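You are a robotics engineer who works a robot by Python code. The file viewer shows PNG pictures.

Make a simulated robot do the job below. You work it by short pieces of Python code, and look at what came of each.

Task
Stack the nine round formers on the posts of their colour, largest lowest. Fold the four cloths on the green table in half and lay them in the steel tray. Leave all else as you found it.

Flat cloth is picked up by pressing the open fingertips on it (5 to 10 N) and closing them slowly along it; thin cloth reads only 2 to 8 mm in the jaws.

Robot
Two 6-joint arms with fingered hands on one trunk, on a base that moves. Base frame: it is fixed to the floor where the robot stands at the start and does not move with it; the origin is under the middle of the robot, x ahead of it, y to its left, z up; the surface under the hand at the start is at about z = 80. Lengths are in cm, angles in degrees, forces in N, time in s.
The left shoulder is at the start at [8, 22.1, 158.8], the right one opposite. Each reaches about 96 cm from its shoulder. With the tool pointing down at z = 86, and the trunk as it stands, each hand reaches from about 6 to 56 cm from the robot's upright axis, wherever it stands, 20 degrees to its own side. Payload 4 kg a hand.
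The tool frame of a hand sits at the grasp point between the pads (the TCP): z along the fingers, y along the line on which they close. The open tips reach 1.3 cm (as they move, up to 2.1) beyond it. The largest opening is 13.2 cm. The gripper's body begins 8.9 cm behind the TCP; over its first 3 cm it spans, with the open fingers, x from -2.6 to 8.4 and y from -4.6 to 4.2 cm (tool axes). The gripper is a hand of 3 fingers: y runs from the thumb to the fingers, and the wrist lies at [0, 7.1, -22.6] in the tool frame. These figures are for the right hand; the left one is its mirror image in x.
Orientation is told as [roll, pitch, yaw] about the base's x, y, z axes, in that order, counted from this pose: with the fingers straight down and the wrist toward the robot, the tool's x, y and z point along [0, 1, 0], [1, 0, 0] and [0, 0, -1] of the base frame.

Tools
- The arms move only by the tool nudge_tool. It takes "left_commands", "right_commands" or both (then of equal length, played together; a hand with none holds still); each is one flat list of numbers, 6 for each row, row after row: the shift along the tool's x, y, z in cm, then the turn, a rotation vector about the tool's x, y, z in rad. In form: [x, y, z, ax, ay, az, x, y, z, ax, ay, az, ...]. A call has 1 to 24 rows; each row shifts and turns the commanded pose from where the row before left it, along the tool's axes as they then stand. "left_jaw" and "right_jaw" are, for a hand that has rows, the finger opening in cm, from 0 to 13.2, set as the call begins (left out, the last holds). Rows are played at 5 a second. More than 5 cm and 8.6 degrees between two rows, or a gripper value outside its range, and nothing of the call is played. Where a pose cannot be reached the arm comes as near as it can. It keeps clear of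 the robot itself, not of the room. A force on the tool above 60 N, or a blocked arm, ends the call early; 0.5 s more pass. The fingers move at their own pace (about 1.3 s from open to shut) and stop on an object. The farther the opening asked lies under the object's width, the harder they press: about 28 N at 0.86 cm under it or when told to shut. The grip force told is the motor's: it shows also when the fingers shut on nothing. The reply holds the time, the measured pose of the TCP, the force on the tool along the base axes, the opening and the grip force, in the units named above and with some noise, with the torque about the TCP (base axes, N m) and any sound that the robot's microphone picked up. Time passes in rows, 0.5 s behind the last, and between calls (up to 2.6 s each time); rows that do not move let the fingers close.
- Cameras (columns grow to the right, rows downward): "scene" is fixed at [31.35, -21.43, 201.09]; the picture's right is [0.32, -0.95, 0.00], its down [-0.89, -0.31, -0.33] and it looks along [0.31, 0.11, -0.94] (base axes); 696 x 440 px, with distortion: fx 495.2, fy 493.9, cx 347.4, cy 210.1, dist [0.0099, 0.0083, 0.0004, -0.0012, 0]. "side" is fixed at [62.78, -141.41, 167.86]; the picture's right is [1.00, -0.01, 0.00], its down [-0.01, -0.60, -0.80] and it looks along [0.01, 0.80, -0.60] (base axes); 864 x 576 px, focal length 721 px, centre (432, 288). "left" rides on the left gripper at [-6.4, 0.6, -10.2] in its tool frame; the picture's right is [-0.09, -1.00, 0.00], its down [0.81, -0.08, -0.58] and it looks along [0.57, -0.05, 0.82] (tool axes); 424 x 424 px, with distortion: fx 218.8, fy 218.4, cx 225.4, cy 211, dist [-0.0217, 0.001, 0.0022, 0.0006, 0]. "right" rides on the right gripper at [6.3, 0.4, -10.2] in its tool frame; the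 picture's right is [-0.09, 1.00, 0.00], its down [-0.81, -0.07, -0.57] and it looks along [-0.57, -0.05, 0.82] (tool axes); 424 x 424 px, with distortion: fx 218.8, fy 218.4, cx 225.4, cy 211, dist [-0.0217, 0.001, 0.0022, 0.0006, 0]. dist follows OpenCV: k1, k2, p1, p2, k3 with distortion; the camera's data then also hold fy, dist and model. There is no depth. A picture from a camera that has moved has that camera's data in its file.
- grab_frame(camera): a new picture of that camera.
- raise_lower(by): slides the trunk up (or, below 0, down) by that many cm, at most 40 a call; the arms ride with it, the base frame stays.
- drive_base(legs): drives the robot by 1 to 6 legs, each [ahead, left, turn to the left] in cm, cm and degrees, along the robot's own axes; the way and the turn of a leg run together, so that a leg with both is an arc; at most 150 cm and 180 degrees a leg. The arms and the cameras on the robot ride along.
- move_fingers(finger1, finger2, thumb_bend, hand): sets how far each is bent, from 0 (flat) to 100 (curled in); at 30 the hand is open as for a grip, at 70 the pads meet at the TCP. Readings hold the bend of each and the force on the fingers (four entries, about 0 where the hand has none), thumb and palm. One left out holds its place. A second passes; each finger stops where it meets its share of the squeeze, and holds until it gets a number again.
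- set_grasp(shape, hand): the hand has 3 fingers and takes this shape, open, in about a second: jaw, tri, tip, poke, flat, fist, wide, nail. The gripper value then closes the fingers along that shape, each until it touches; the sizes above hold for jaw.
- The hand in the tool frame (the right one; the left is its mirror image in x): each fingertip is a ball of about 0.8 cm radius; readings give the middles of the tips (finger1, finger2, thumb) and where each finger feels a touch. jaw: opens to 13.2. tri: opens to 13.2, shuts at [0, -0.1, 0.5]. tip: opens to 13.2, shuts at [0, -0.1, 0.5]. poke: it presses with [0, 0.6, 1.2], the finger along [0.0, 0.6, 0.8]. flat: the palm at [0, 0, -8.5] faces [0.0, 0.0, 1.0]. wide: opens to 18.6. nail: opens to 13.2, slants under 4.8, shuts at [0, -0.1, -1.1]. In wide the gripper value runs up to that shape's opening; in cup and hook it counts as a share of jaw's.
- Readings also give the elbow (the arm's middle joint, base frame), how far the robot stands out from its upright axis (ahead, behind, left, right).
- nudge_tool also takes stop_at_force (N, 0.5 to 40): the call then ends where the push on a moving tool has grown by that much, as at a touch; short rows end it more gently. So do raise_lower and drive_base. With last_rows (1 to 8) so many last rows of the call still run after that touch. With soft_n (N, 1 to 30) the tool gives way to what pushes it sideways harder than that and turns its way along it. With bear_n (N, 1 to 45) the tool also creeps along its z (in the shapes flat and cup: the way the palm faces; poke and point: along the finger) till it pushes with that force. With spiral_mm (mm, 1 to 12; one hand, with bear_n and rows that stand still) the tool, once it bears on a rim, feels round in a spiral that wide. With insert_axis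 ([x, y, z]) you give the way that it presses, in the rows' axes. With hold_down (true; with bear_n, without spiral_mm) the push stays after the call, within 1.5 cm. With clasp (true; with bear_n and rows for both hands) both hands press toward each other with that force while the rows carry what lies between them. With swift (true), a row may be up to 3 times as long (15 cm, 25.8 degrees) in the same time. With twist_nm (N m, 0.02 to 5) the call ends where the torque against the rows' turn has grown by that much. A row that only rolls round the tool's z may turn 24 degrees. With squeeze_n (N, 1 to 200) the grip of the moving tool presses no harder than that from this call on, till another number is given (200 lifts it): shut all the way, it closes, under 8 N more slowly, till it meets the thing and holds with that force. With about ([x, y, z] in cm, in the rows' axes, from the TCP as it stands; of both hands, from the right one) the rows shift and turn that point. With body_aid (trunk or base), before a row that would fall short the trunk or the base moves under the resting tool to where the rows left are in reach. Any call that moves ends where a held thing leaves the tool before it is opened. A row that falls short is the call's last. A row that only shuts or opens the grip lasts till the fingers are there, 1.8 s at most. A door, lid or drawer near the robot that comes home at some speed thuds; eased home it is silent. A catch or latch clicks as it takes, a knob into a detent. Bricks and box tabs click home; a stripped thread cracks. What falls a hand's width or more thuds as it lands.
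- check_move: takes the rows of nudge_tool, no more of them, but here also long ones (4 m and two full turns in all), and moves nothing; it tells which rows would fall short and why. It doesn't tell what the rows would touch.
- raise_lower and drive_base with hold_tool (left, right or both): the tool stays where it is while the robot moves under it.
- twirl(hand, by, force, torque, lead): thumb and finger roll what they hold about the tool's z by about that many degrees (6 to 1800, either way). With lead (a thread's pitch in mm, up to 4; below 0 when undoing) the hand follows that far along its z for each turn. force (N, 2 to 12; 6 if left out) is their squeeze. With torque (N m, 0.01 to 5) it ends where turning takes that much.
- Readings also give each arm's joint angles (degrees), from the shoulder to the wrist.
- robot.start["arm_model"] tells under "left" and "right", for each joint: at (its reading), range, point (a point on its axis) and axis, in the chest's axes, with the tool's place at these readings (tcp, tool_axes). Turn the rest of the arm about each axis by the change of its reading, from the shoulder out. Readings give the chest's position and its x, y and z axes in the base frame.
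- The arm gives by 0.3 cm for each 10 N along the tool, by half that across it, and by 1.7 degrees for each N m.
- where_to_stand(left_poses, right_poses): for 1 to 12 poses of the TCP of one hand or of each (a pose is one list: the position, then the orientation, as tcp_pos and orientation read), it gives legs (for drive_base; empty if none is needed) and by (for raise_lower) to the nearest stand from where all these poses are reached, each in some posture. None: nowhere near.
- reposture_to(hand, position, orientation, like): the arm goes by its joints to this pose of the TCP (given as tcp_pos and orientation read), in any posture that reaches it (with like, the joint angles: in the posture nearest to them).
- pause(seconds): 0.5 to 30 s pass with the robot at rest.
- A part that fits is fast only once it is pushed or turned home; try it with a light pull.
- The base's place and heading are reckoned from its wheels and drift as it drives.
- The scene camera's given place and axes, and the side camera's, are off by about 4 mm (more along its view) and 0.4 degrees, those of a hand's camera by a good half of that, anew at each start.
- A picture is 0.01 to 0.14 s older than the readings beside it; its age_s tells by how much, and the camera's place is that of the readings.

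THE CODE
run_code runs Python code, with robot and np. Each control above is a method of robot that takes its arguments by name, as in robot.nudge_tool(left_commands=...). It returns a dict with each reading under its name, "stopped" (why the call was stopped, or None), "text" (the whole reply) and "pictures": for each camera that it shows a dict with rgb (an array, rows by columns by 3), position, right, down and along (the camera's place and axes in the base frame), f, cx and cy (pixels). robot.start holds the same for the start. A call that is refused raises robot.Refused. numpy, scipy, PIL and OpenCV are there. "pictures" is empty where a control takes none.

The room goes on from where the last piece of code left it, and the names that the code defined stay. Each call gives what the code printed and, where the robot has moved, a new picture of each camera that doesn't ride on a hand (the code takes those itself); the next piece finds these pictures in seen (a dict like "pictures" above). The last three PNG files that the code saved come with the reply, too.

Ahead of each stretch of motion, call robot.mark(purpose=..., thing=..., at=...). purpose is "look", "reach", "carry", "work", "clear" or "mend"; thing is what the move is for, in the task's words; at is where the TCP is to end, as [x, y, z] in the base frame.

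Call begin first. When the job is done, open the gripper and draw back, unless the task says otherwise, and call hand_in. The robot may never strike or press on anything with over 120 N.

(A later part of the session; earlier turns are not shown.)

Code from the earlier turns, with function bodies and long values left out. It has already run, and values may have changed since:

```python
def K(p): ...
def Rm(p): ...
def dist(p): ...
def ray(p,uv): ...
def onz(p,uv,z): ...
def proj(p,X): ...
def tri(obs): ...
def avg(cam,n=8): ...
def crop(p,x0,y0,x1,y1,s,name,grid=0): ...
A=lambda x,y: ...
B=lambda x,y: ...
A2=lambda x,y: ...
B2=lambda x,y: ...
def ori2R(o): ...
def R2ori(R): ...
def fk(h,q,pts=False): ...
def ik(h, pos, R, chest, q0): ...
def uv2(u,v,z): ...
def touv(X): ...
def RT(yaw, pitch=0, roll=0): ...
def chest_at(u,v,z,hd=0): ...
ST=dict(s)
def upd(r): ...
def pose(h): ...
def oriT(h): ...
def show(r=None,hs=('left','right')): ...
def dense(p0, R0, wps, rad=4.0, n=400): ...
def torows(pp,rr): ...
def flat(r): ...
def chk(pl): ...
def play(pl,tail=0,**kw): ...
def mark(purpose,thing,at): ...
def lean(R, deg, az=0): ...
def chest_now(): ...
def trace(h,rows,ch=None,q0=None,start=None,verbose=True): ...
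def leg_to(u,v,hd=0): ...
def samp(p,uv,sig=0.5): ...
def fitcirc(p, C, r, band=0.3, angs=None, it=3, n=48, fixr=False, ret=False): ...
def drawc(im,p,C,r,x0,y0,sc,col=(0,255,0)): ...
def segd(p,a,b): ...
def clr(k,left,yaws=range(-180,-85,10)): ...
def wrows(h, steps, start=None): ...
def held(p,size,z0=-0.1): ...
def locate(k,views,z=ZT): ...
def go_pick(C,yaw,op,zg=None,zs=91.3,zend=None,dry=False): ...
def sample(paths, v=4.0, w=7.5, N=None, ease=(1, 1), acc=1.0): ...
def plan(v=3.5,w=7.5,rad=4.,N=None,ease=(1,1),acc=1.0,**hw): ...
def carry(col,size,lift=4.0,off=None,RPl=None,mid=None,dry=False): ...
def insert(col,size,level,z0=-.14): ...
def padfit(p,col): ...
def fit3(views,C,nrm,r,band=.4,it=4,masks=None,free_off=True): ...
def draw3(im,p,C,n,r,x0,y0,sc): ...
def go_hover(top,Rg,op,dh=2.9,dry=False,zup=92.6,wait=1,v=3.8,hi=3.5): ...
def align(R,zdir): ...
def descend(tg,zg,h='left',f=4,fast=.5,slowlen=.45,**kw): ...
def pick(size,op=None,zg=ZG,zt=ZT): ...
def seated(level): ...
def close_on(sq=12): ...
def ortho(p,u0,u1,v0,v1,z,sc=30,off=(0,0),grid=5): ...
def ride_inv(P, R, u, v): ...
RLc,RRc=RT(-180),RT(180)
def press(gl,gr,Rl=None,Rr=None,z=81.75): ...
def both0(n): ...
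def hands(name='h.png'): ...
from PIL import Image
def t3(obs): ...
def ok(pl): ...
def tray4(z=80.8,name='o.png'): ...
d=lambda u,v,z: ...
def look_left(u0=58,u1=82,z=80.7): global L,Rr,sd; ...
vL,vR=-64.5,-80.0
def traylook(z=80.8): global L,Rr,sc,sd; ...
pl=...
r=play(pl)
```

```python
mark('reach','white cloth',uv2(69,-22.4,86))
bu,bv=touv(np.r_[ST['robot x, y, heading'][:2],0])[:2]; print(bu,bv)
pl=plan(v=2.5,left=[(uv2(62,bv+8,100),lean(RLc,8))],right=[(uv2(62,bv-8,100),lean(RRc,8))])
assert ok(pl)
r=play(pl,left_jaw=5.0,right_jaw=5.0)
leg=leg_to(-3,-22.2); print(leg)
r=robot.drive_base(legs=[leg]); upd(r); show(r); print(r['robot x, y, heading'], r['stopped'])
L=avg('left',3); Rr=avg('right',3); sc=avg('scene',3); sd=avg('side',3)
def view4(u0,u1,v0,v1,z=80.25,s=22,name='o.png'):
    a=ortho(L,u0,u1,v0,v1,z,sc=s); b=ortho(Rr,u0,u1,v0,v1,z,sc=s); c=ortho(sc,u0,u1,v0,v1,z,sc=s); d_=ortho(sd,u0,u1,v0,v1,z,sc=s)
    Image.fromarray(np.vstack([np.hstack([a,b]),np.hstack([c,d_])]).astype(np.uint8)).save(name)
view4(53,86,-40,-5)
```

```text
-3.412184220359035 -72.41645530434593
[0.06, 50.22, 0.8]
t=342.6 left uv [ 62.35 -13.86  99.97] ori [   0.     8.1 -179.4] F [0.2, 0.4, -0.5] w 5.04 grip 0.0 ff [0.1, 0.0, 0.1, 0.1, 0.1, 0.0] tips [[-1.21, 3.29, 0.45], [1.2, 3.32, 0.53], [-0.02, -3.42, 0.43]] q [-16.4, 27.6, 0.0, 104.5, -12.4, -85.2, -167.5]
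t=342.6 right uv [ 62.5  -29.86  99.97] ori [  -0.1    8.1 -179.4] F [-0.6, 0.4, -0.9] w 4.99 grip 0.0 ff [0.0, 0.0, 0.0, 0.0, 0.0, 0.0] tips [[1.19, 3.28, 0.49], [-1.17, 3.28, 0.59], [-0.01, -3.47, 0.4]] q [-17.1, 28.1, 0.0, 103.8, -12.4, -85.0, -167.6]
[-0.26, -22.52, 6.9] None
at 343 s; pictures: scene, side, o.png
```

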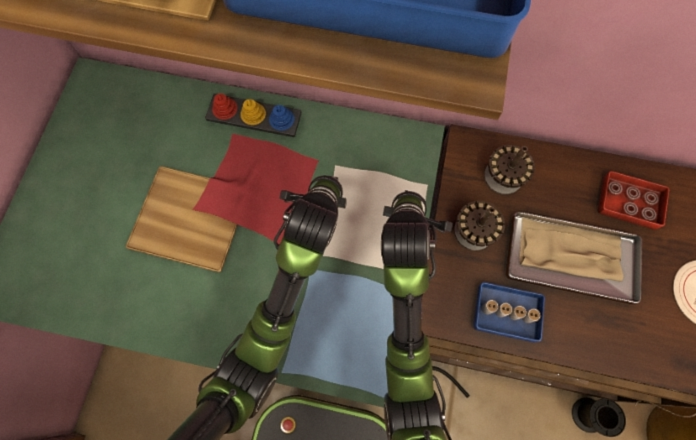

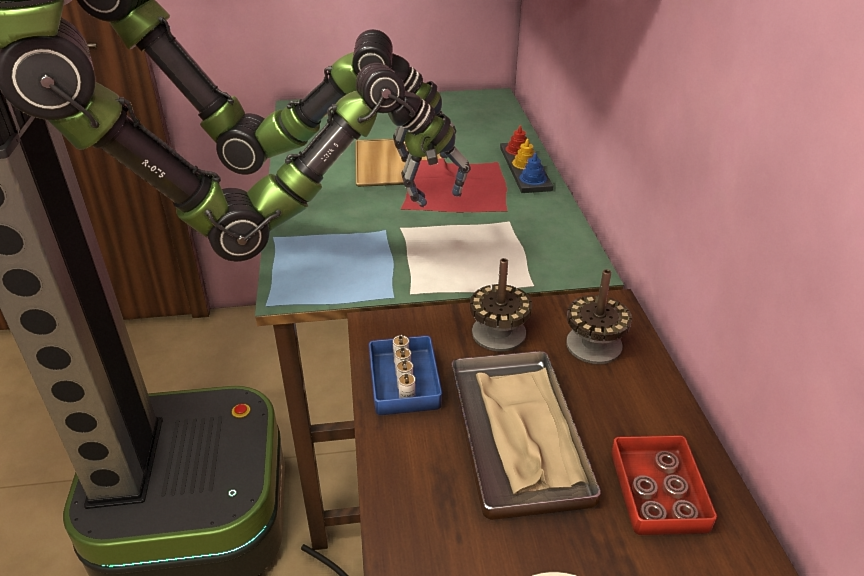

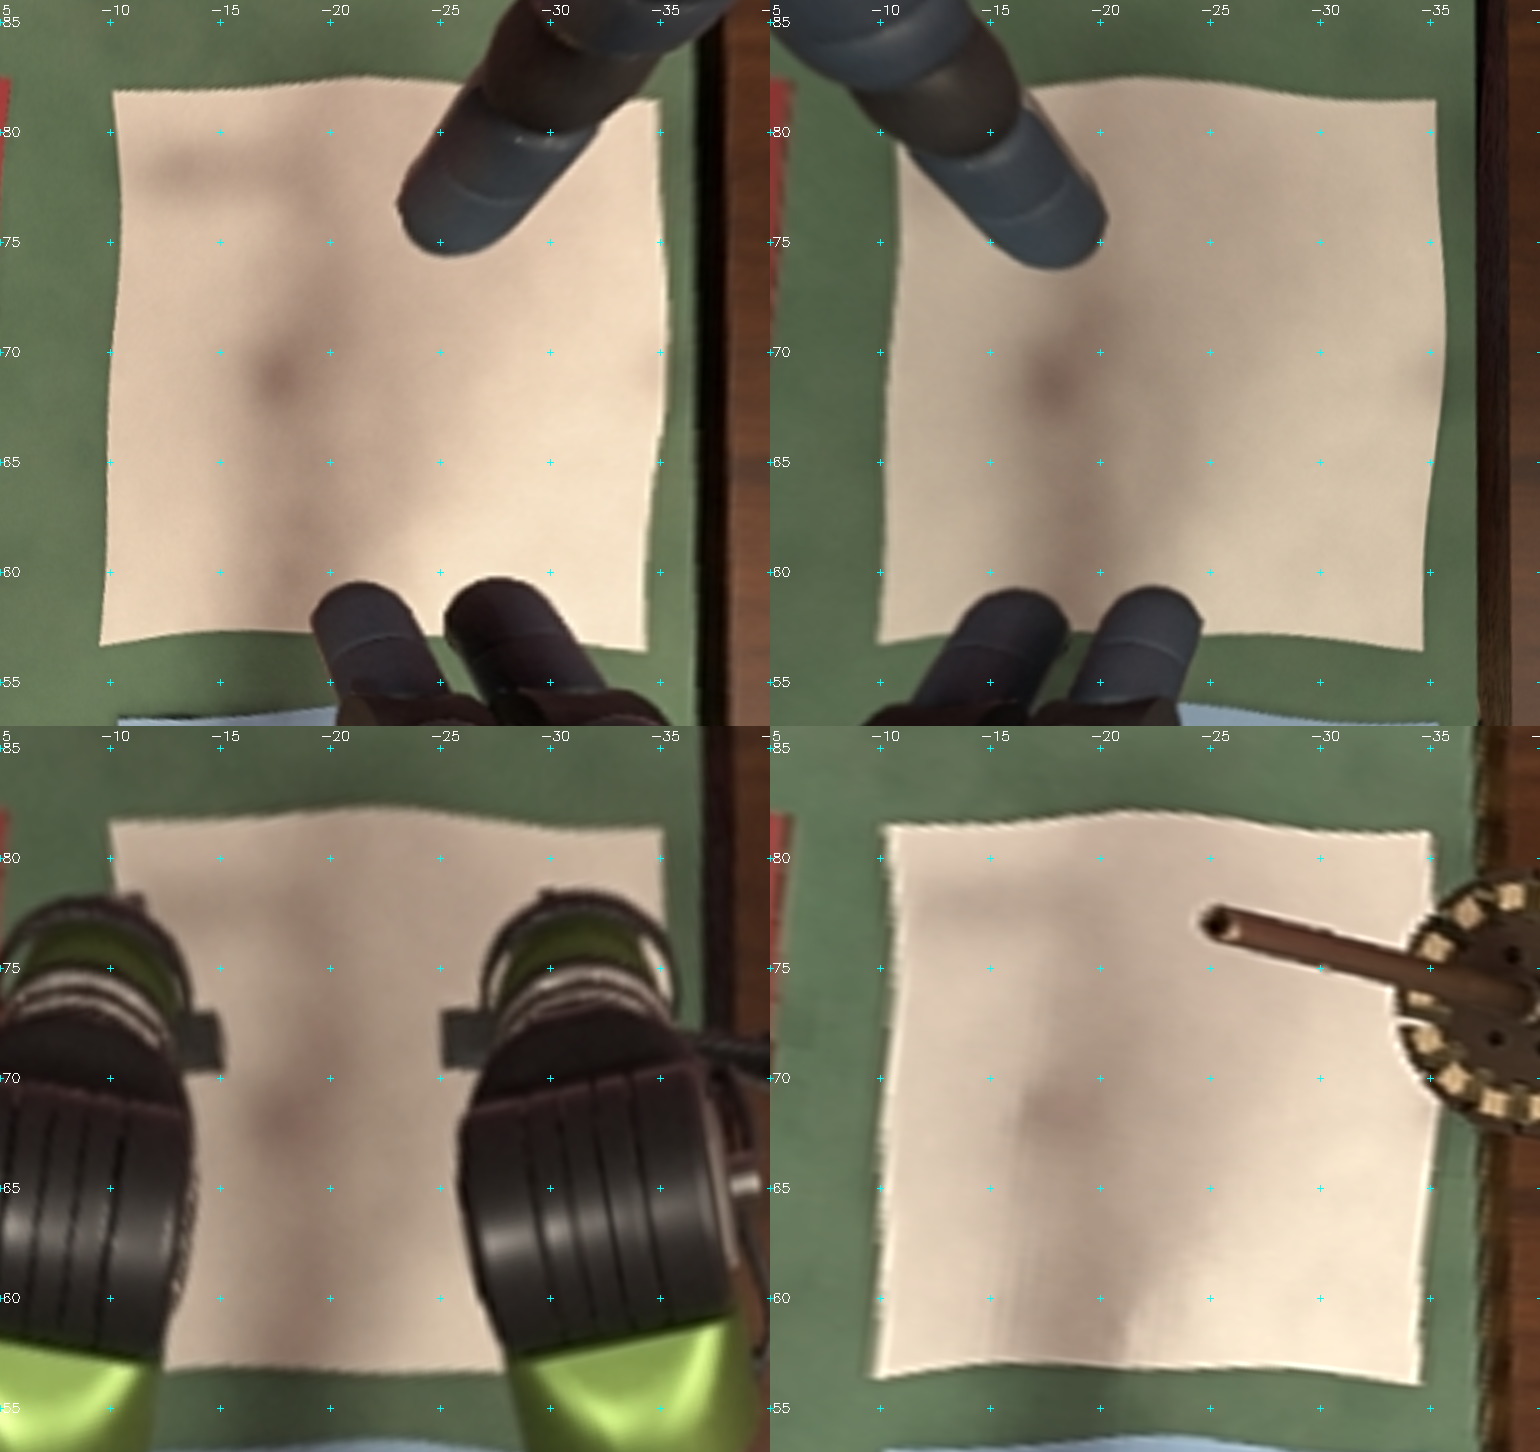

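```python
gl=(69.3,-14.6); gr=(68.9,-30.7)
RLp=lean(RT(-179),-0.7); RRp=lean(RT(179),-0.7)
mark('reach','white cloth',uv2(69.1,-22.6,81.5))
pl=plan(v=2.6,rad=3,left=[(uv2(gl[0]-0.5,gl[1],88),RLp),(uv2(*gl,82.6),RLp)],right=[(uv2(gr[0]-0.5,gr[1],88),RRp),(uv2(*gr,82.6),RRp)])
assert ok(pl)
r=play(pl); show(r); t0=[np.array(r[h+'_wrist_torque']) for h in ('left','right')]; f0=[np.array(r[h+'_force']) for h in ('left','right')]
pl=plan(N=2,left=[(uv2(*gl,81.55),RLp)],right=[(uv2(*gr,81.55),RRp)])
r=play(pl,tail=4,bear_n=6); show(r)
def cop(r):
    for i,h in enumerate(('left','right')):
        dt=np.array(r[h+'_wrist_torque'])-t0[i]; df=np.array(r[h+'_force'])-f0[i]
        dtu=touv(dt); print(h,'dF',np.round(df,1),'dT(uv)',np.round(dtu,2),'cop u',round(-dtu[1]/max(df[2],.1)*100,1),'cop v',round(dtu[0]/max(df[2],.1)*100,1))
cop(r)
hp=hands('h.png')
```

```text
t=345.0 left uv [ 69.31 -14.46  82.52] ori [   0.2   -0.8 -179.1] F [-0.5, 0.7, 0.3] w 5.04 grip 0.0 ff [0.0, 0.0, 0.0, 0.1, 0.0, 0.1] tips [[-1.21, 3.29, 0.45], [1.2, 3.32, 0.53], [-0.02, -3.42, 0.43]] q [-14.2, 34.7, 0.0, 63.7, -10.7, -60.5, -162.9]
t=345.0 right uv [ 68.89 -30.57  82.6 ] ori [  0.1  -0.8 178.9] F [0.2, 0.5, -0.3] w 4.99 grip 0.1 ff [0.0, 0.1, 0.1, 0.0, 0.0, 0.1] tips [[1.19, 3.28, 0.49], [-1.17, 3.28, 0.59], [-0.05, -3.37, 0.39]] q [-13.7, 33.6, 0.0, 65.9, -10.9, -61.4, -163.2]
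t=346.6 left uv [ 69.33 -14.6   81.48] ori [   0.1   -0.6 -179.2] F [-1.0, 2.1, 8.2] w 4.94 grip 0.0 ff [0.1, 0.0, 0.1, 0.0, 2.3, 0.0] tips [[-1.21, 3.29, 0.45], [1.2, 3.32, 0.53], [-0.02, -3.42, 0.43]] q [-14.4, 35.0, 0.0, 61.2, -11.1, -58.2, -162.4]
t=346.6 right uv [ 68.96 -30.67  81.47] ori [  0.1  -0.2 179. ] F [0.3, 0.4, 6.4] w 5.02 grip 0.1 ff [0.1, 0.0, 0.0, 0.0, 0.0, 0.0] tips [[1.19, 3.28, 0.49], [-1.17, 3.28, 0.59], [-0.05, -3.37, 0.39]] q [-13.6, 33.5, 0.0, 63.7, -11.1, -58.8, -162.8]
left dF [-0.5  1.4  7.9] dT(uv) [ 0.09  0.11 -0.01] cop u -1.4 cop v 1.2
right dF [ 0.1 -0.1  6.7] dT(uv) [ 0.02 -0.13 -0.01] cop u 2.0 cop v 0.4
at 347 s; pictures: scene, side, h.png
```

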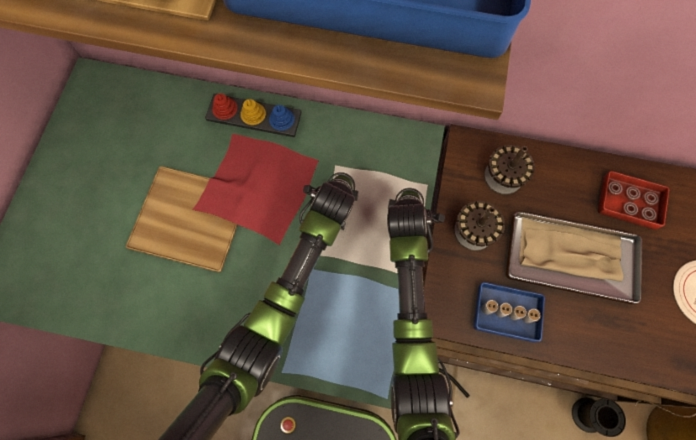

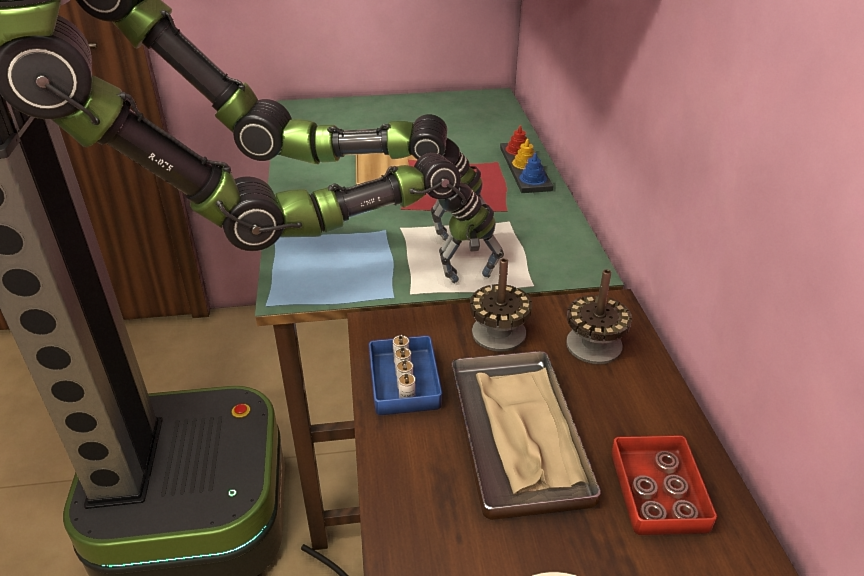

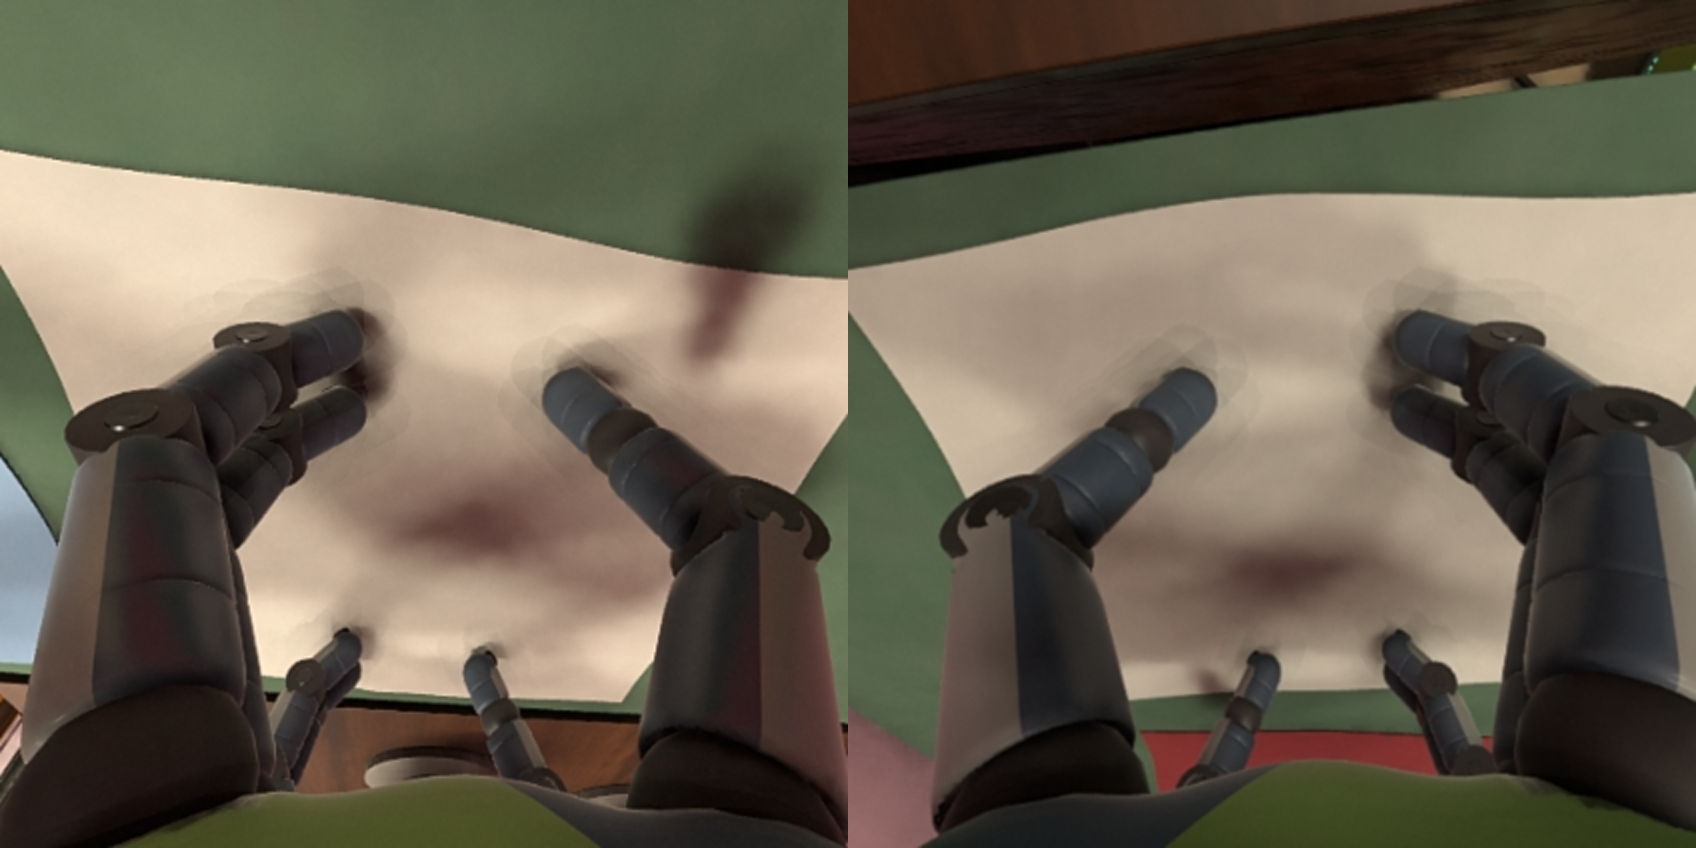

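```python
r=play(both0(13),left_jaw=0,right_jaw=0,bear_n=6,squeeze_n=20); show(r)
L=avg('left',2); Rr=avg('right',2); sc=avg('scene',3); sd=avg('side',3)
view4(53,86,-40,-5); hp=hands('h.png')
```

```text
t=349.8 left uv [ 69.31 -14.75  81.58] ori [  -0.2   -0.5 -179.2] F [-1.9, -0.8, 7.8] w 0.05 grip 20.4 ff [0.1, 0.1, 0.0, 0.1, 0.1, 0.1] tips [[-1.25, 1.04, 0.56], [1.13, 0.81, 0.51], [0.08, -0.57, 0.33]] q [-14.6, 35.0, 0.0, 61.4, -11.5, -58.4, -162.1]
t=349.8 right uv [ 68.98 -30.7   81.36] ori [  0.2  -0.5 179. ] F [1.3, -0.3, 2.1] w 1.27 grip 20.2 ff [0.0, 0.0, 0.1, 0.0, 0.1, 0.1] tips [[1.2, -0.17, 0.33], [-1.21, -0.33, 0.31], [0.06, -2.45, 0.17]] q [-13.6, 33.7, 0.0, 63.3, -11.1, -58.8, -162.8]
at 350 s; pictures: scene, side, o.png, h.png
```

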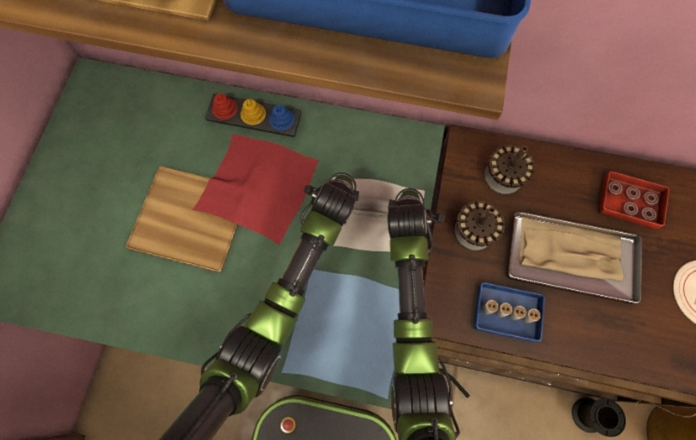

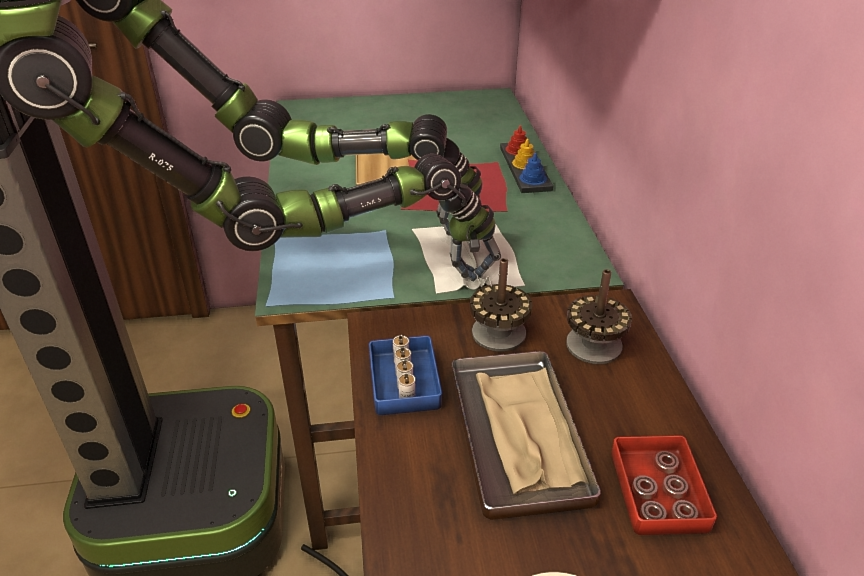

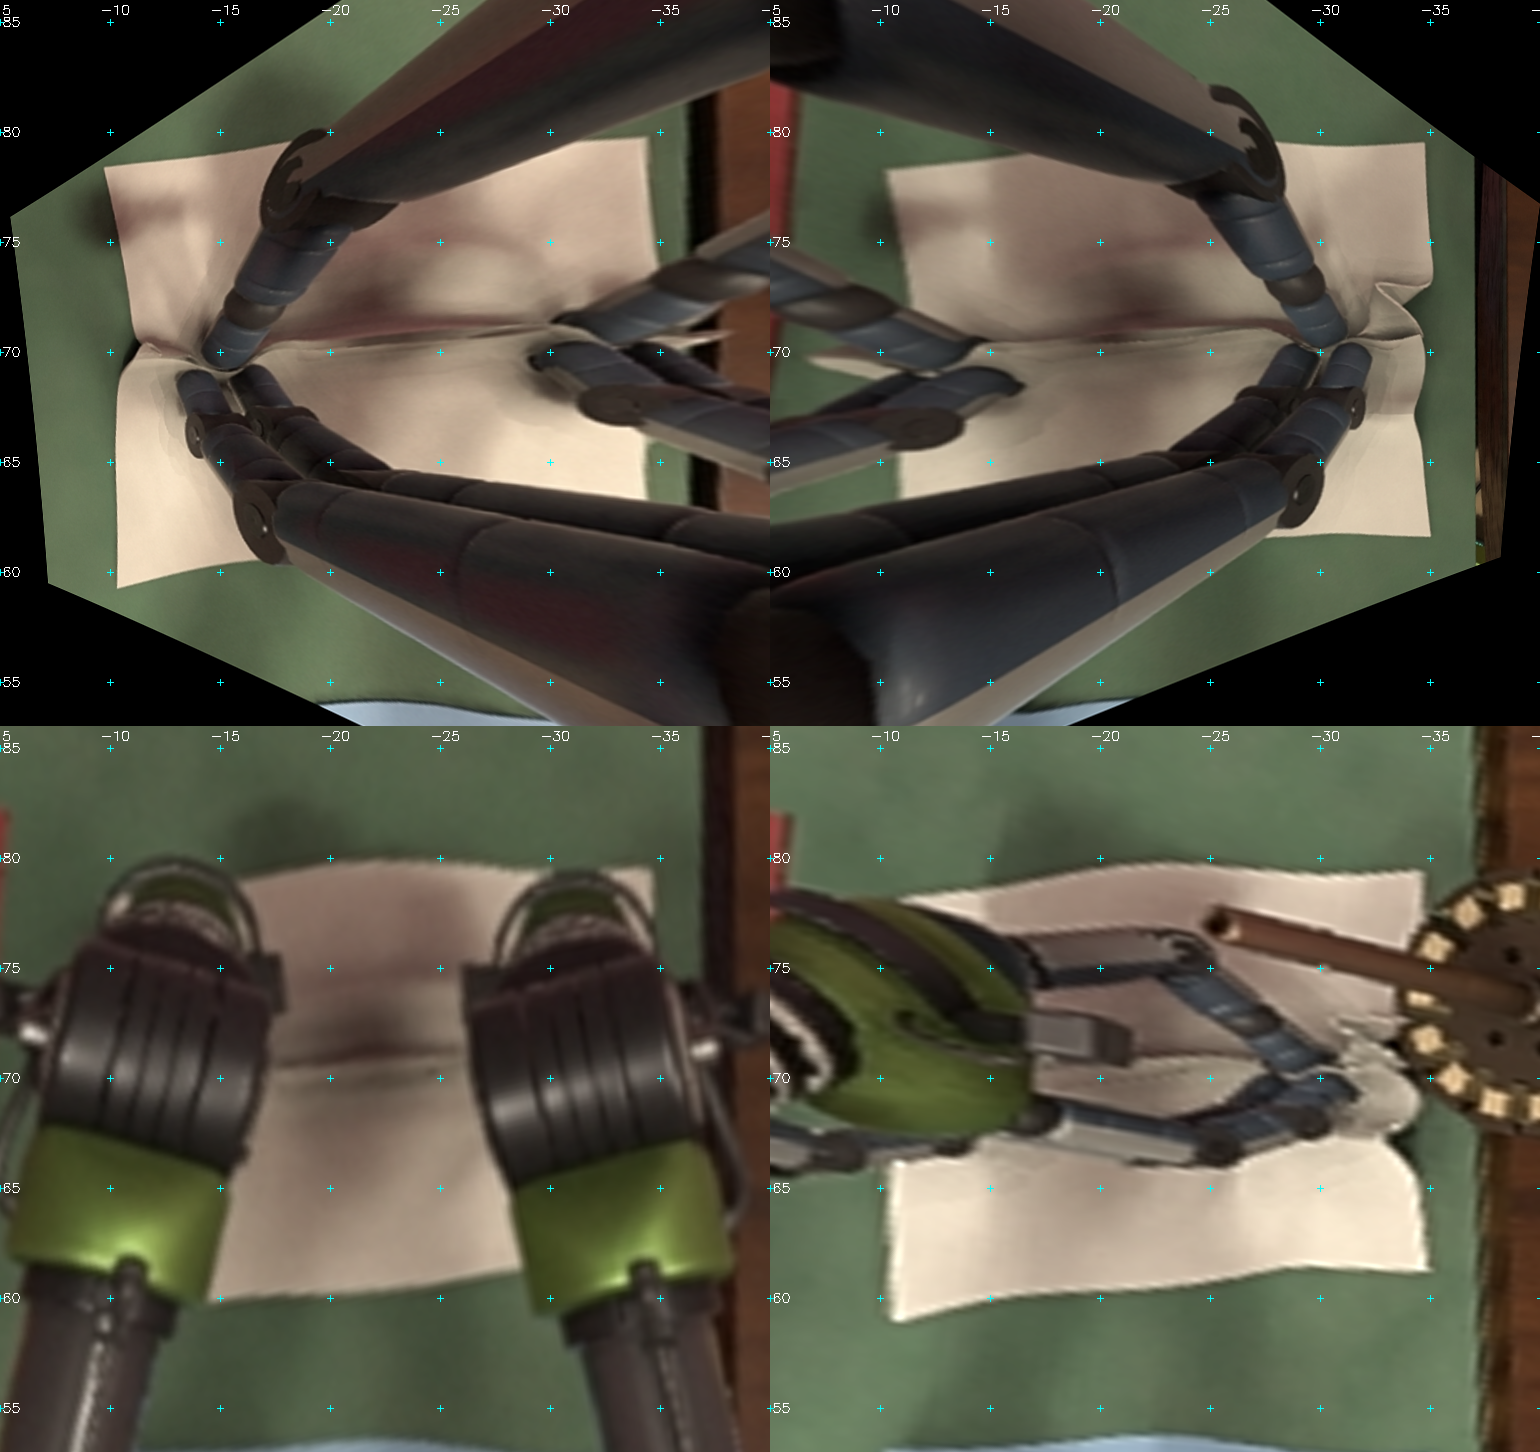

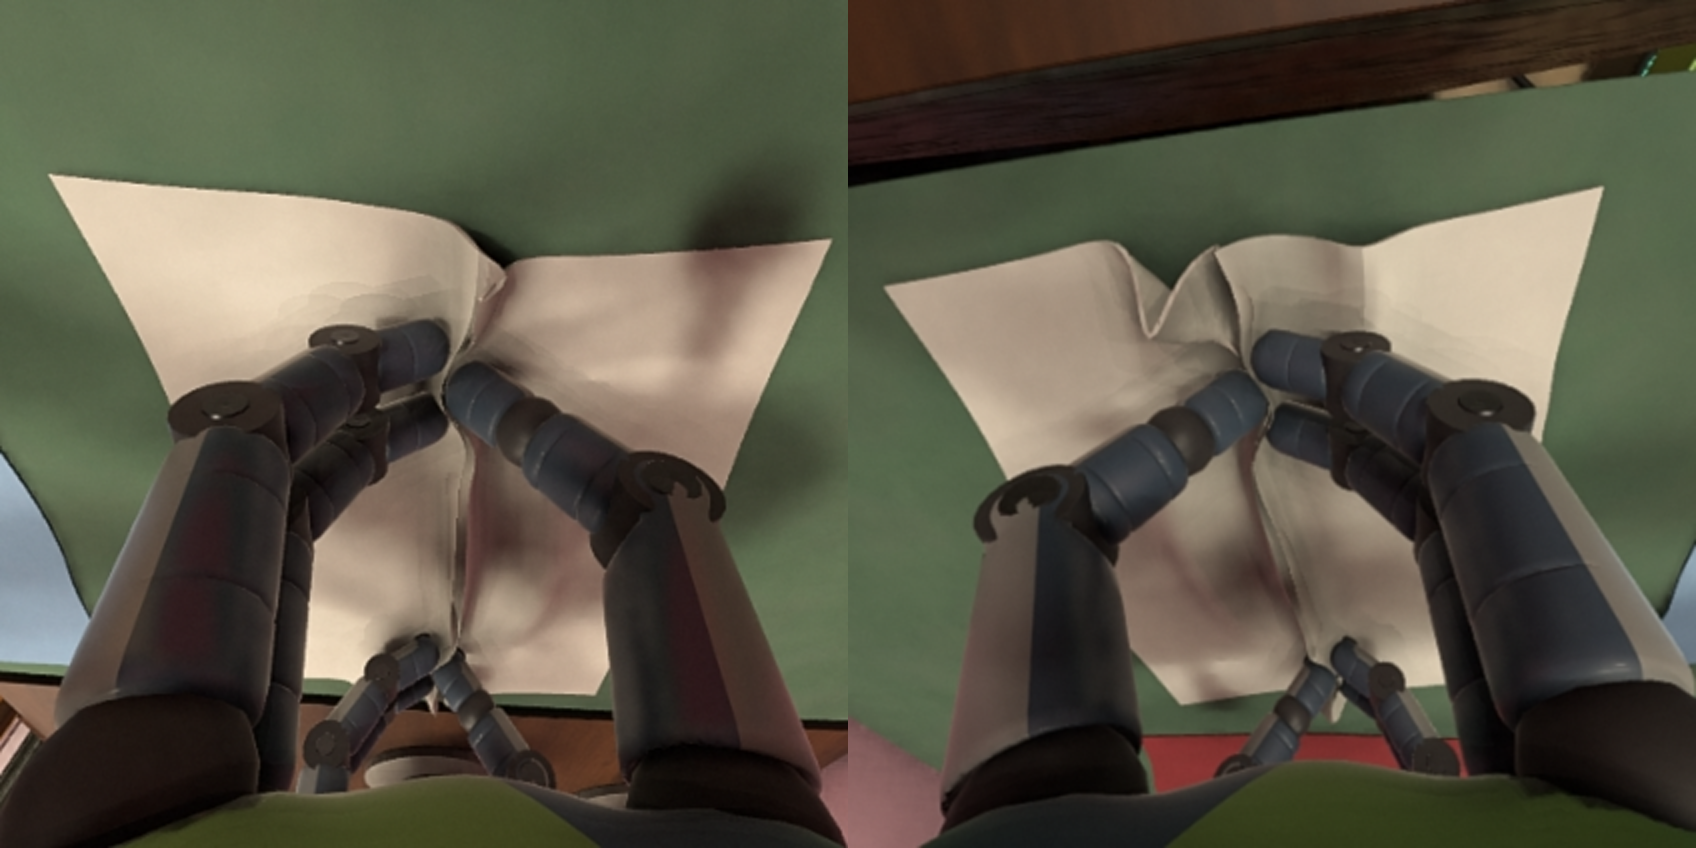

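```python
mark('carry','white cloth',uv2(58,-22.5,105))
pl=plan(v=2.6,rad=5,left=[(uv2(69.4,-14.7,94),None),(uv2(59,-14.6,105),lean(RLc,22))],right=[(uv2(68.2,-30.6,94),None),(uv2(57.7,-30.45,104.5),lean(RRc,22))])
print(len(pl['left'])); assert ok(pl)
r=play(pl); show(r)
sd=avg('side',4); crop(sd,360,130,500,290,6,'sd.png',grid=20)
hp=hands('h.png')
```

```text
13
t=353.3 left uv [ 59.03 -14.51 104.72] ori [   0.    22.  -179.8] F [1.3, -2.6, -0.8] w 0.0 grip 20.3 ff [0.0, 0.0, 0.0, 0.0, 0.0, 0.1] tips [[-1.17, 0.88, 0.54], [1.14, 0.92, 0.47], [0.08, -0.57, 0.33]] q [-20.6, 20.5, 0.0, 120.3, -18.4, -80.8, -167.0]
t=353.3 right uv [ 57.6  -30.55 104.27] ori [  -0.4   21.8 -179.9] F [-1.0, 1.9, -0.8] w 0.7 grip 19.9 ff [0.1, 0.1, 0.1, 0.0, 0.0, 0.0] tips [[1.21, -0.58, 0.22], [-1.2, -0.51, 0.23], [-0.04, -1.93, 0.17]] q [-20.0, 18.1, 0.0, 123.3, -17.6, -81.4, -167.3]
at 355 s; pictures: scene, side, sd.png, h.png
```

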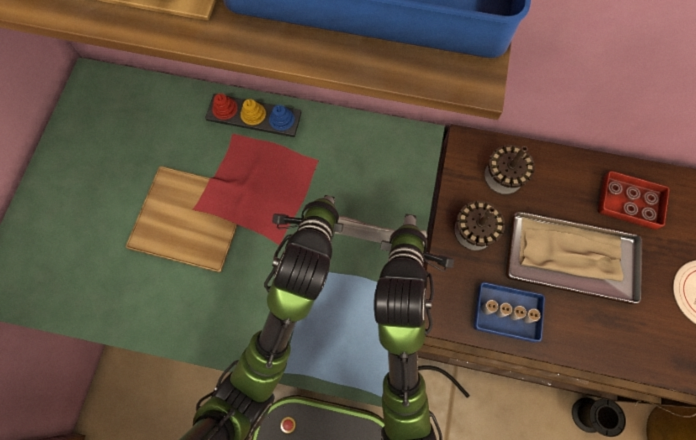

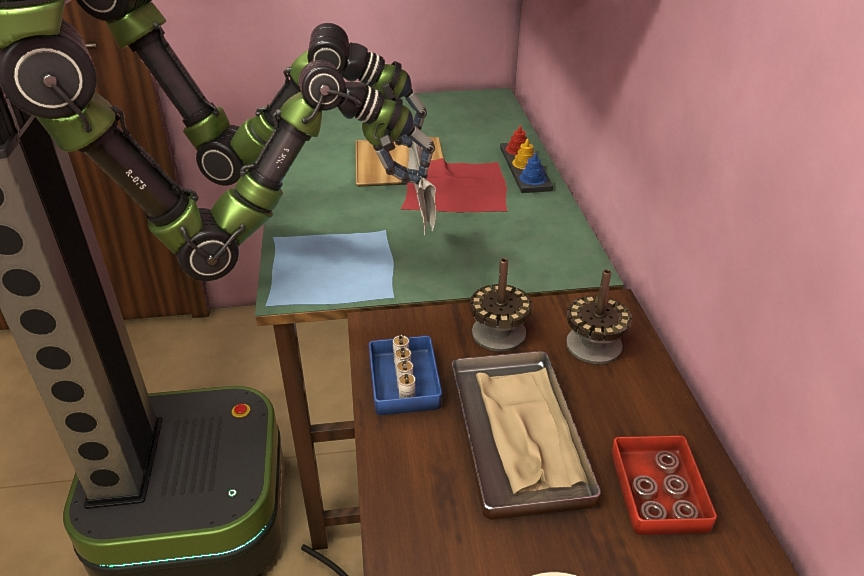

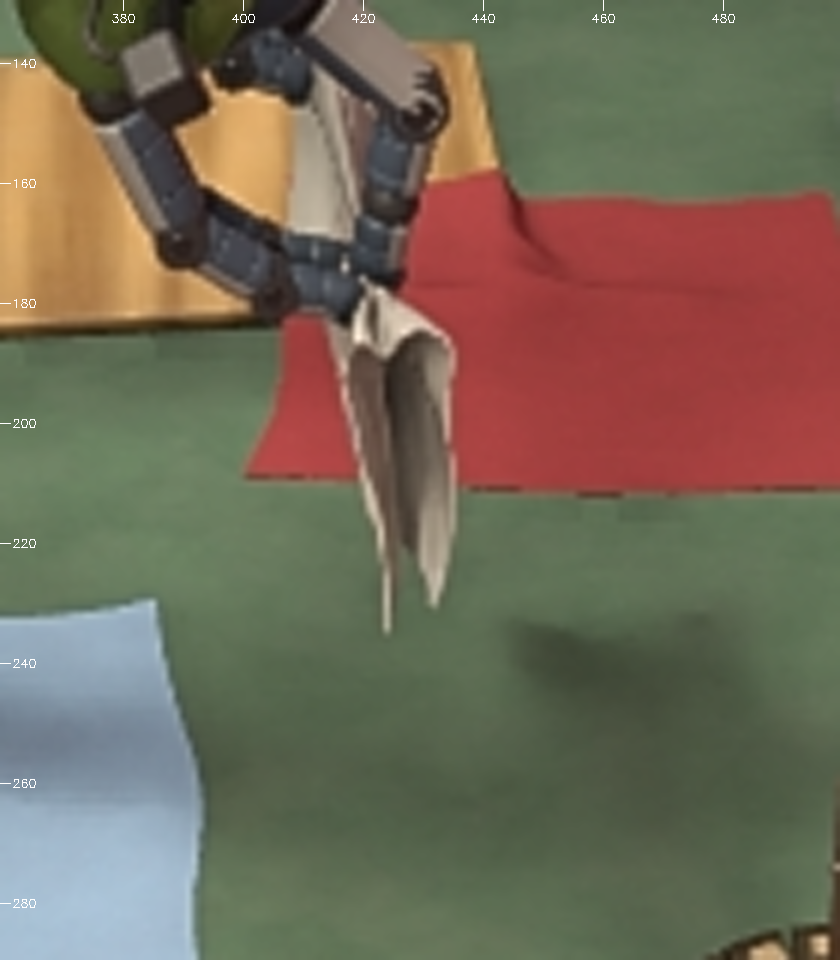

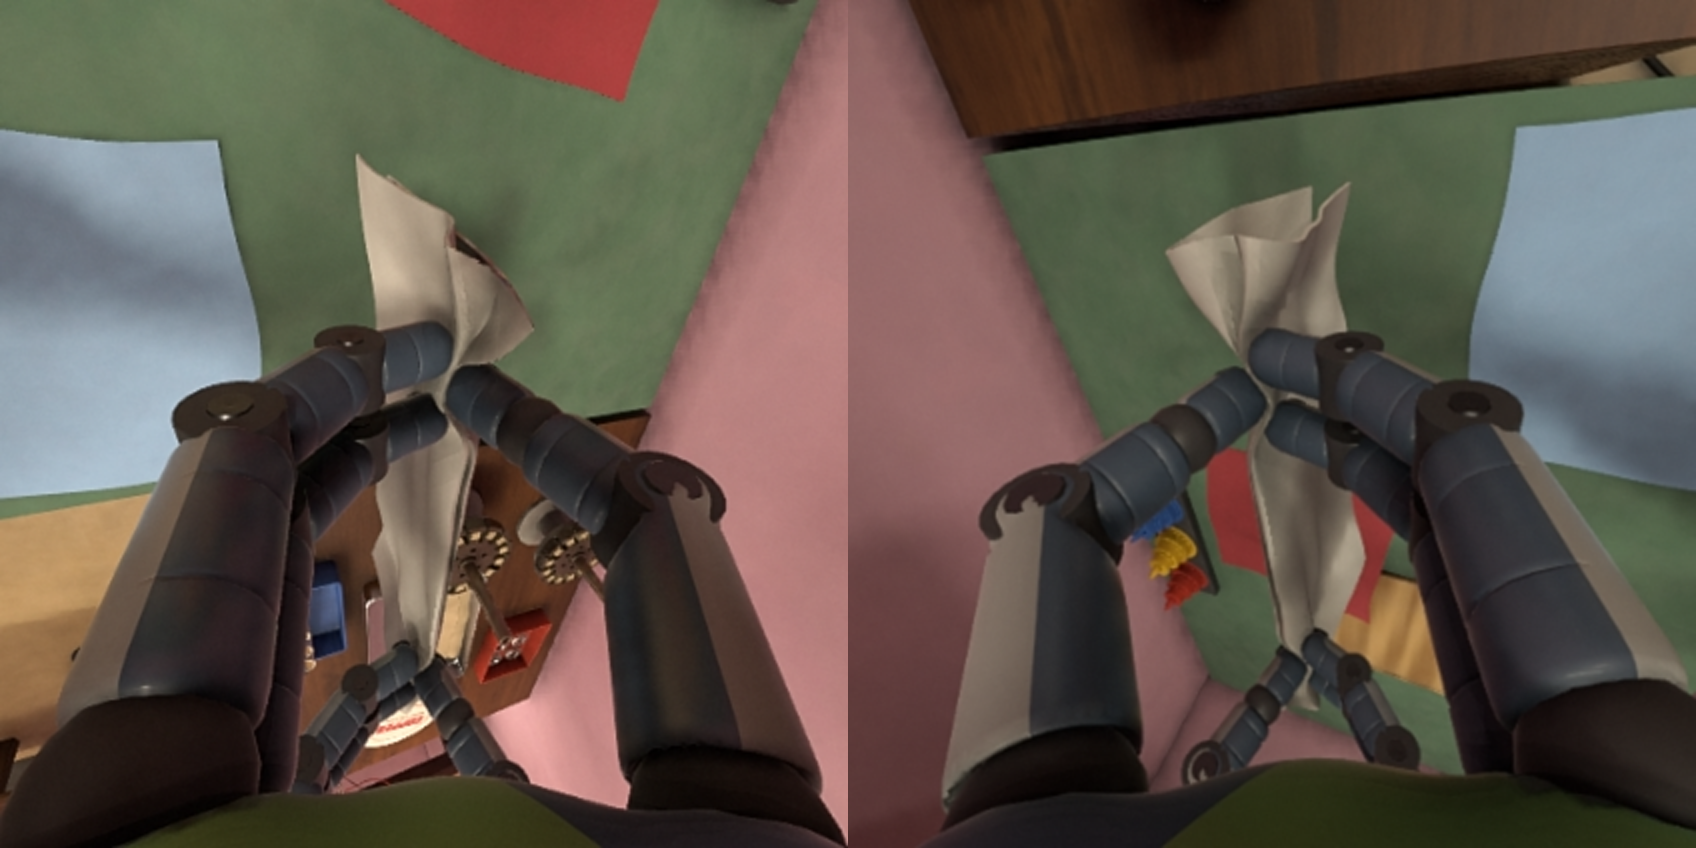

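```python
mark('carry','white cloth',uv2(58,-72.3,105))
leg=leg_to(-3,-72.4); print(leg)
r=robot.drive_base(legs=[leg]); upd(r); show(r); print(r['robot x, y, heading'], r['stopped'])
L=avg('left',3); Rr=avg('right',3); sd=avg('side',4); sc=avg('scene',3)
a=ortho(L,54,84,-92,-52,83.5,sc=20); b=ortho(Rr,54,84,-92,-52,83.5,sc=20)
Image.fromarray(np.hstack([a,b]).astype(np.uint8)).save('o.png')
crop(sd,400,290,560,470,5,'sd.png',grid=20); hp=hands('h.png')
```

```text
[-0.19, -50.07, -0.2]
t=358.3 left uv [ 58.77 -64.76 104.7 ] ori [ -0.1  21.9 179.7] F [1.3, -2.3, -0.7] w 0.0 grip 19.8 ff [0.1, 0.1, 0.0, 0.0, 0.0, 0.1] tips [[-1.17, 0.88, 0.54], [1.14, 0.92, 0.47], [0.08, -0.57, 0.33]] q [-20.6, 20.5, 0.0, 120.3, -18.5, -80.8, -167.0]
t=358.3 right uv [ 57.23 -80.78 104.25] ori [ -0.4  21.7 179.6] F [-1.0, 2.5, -0.2] w 0.7 grip 19.9 ff [0.0, 0.0, 0.0, 0.1, 0.1, 0.0] tips [[1.21, -0.58, 0.22], [-1.2, -0.51, 0.23], [-0.04, -1.93, 0.17]] q [-20.0, 18.2, 0.0, 123.2, -17.6, -81.4, -167.3]
[5.22, -72.13, 6.4] None
at 359 s; pictures: scene, side, o.png, sd.png, h.png
```

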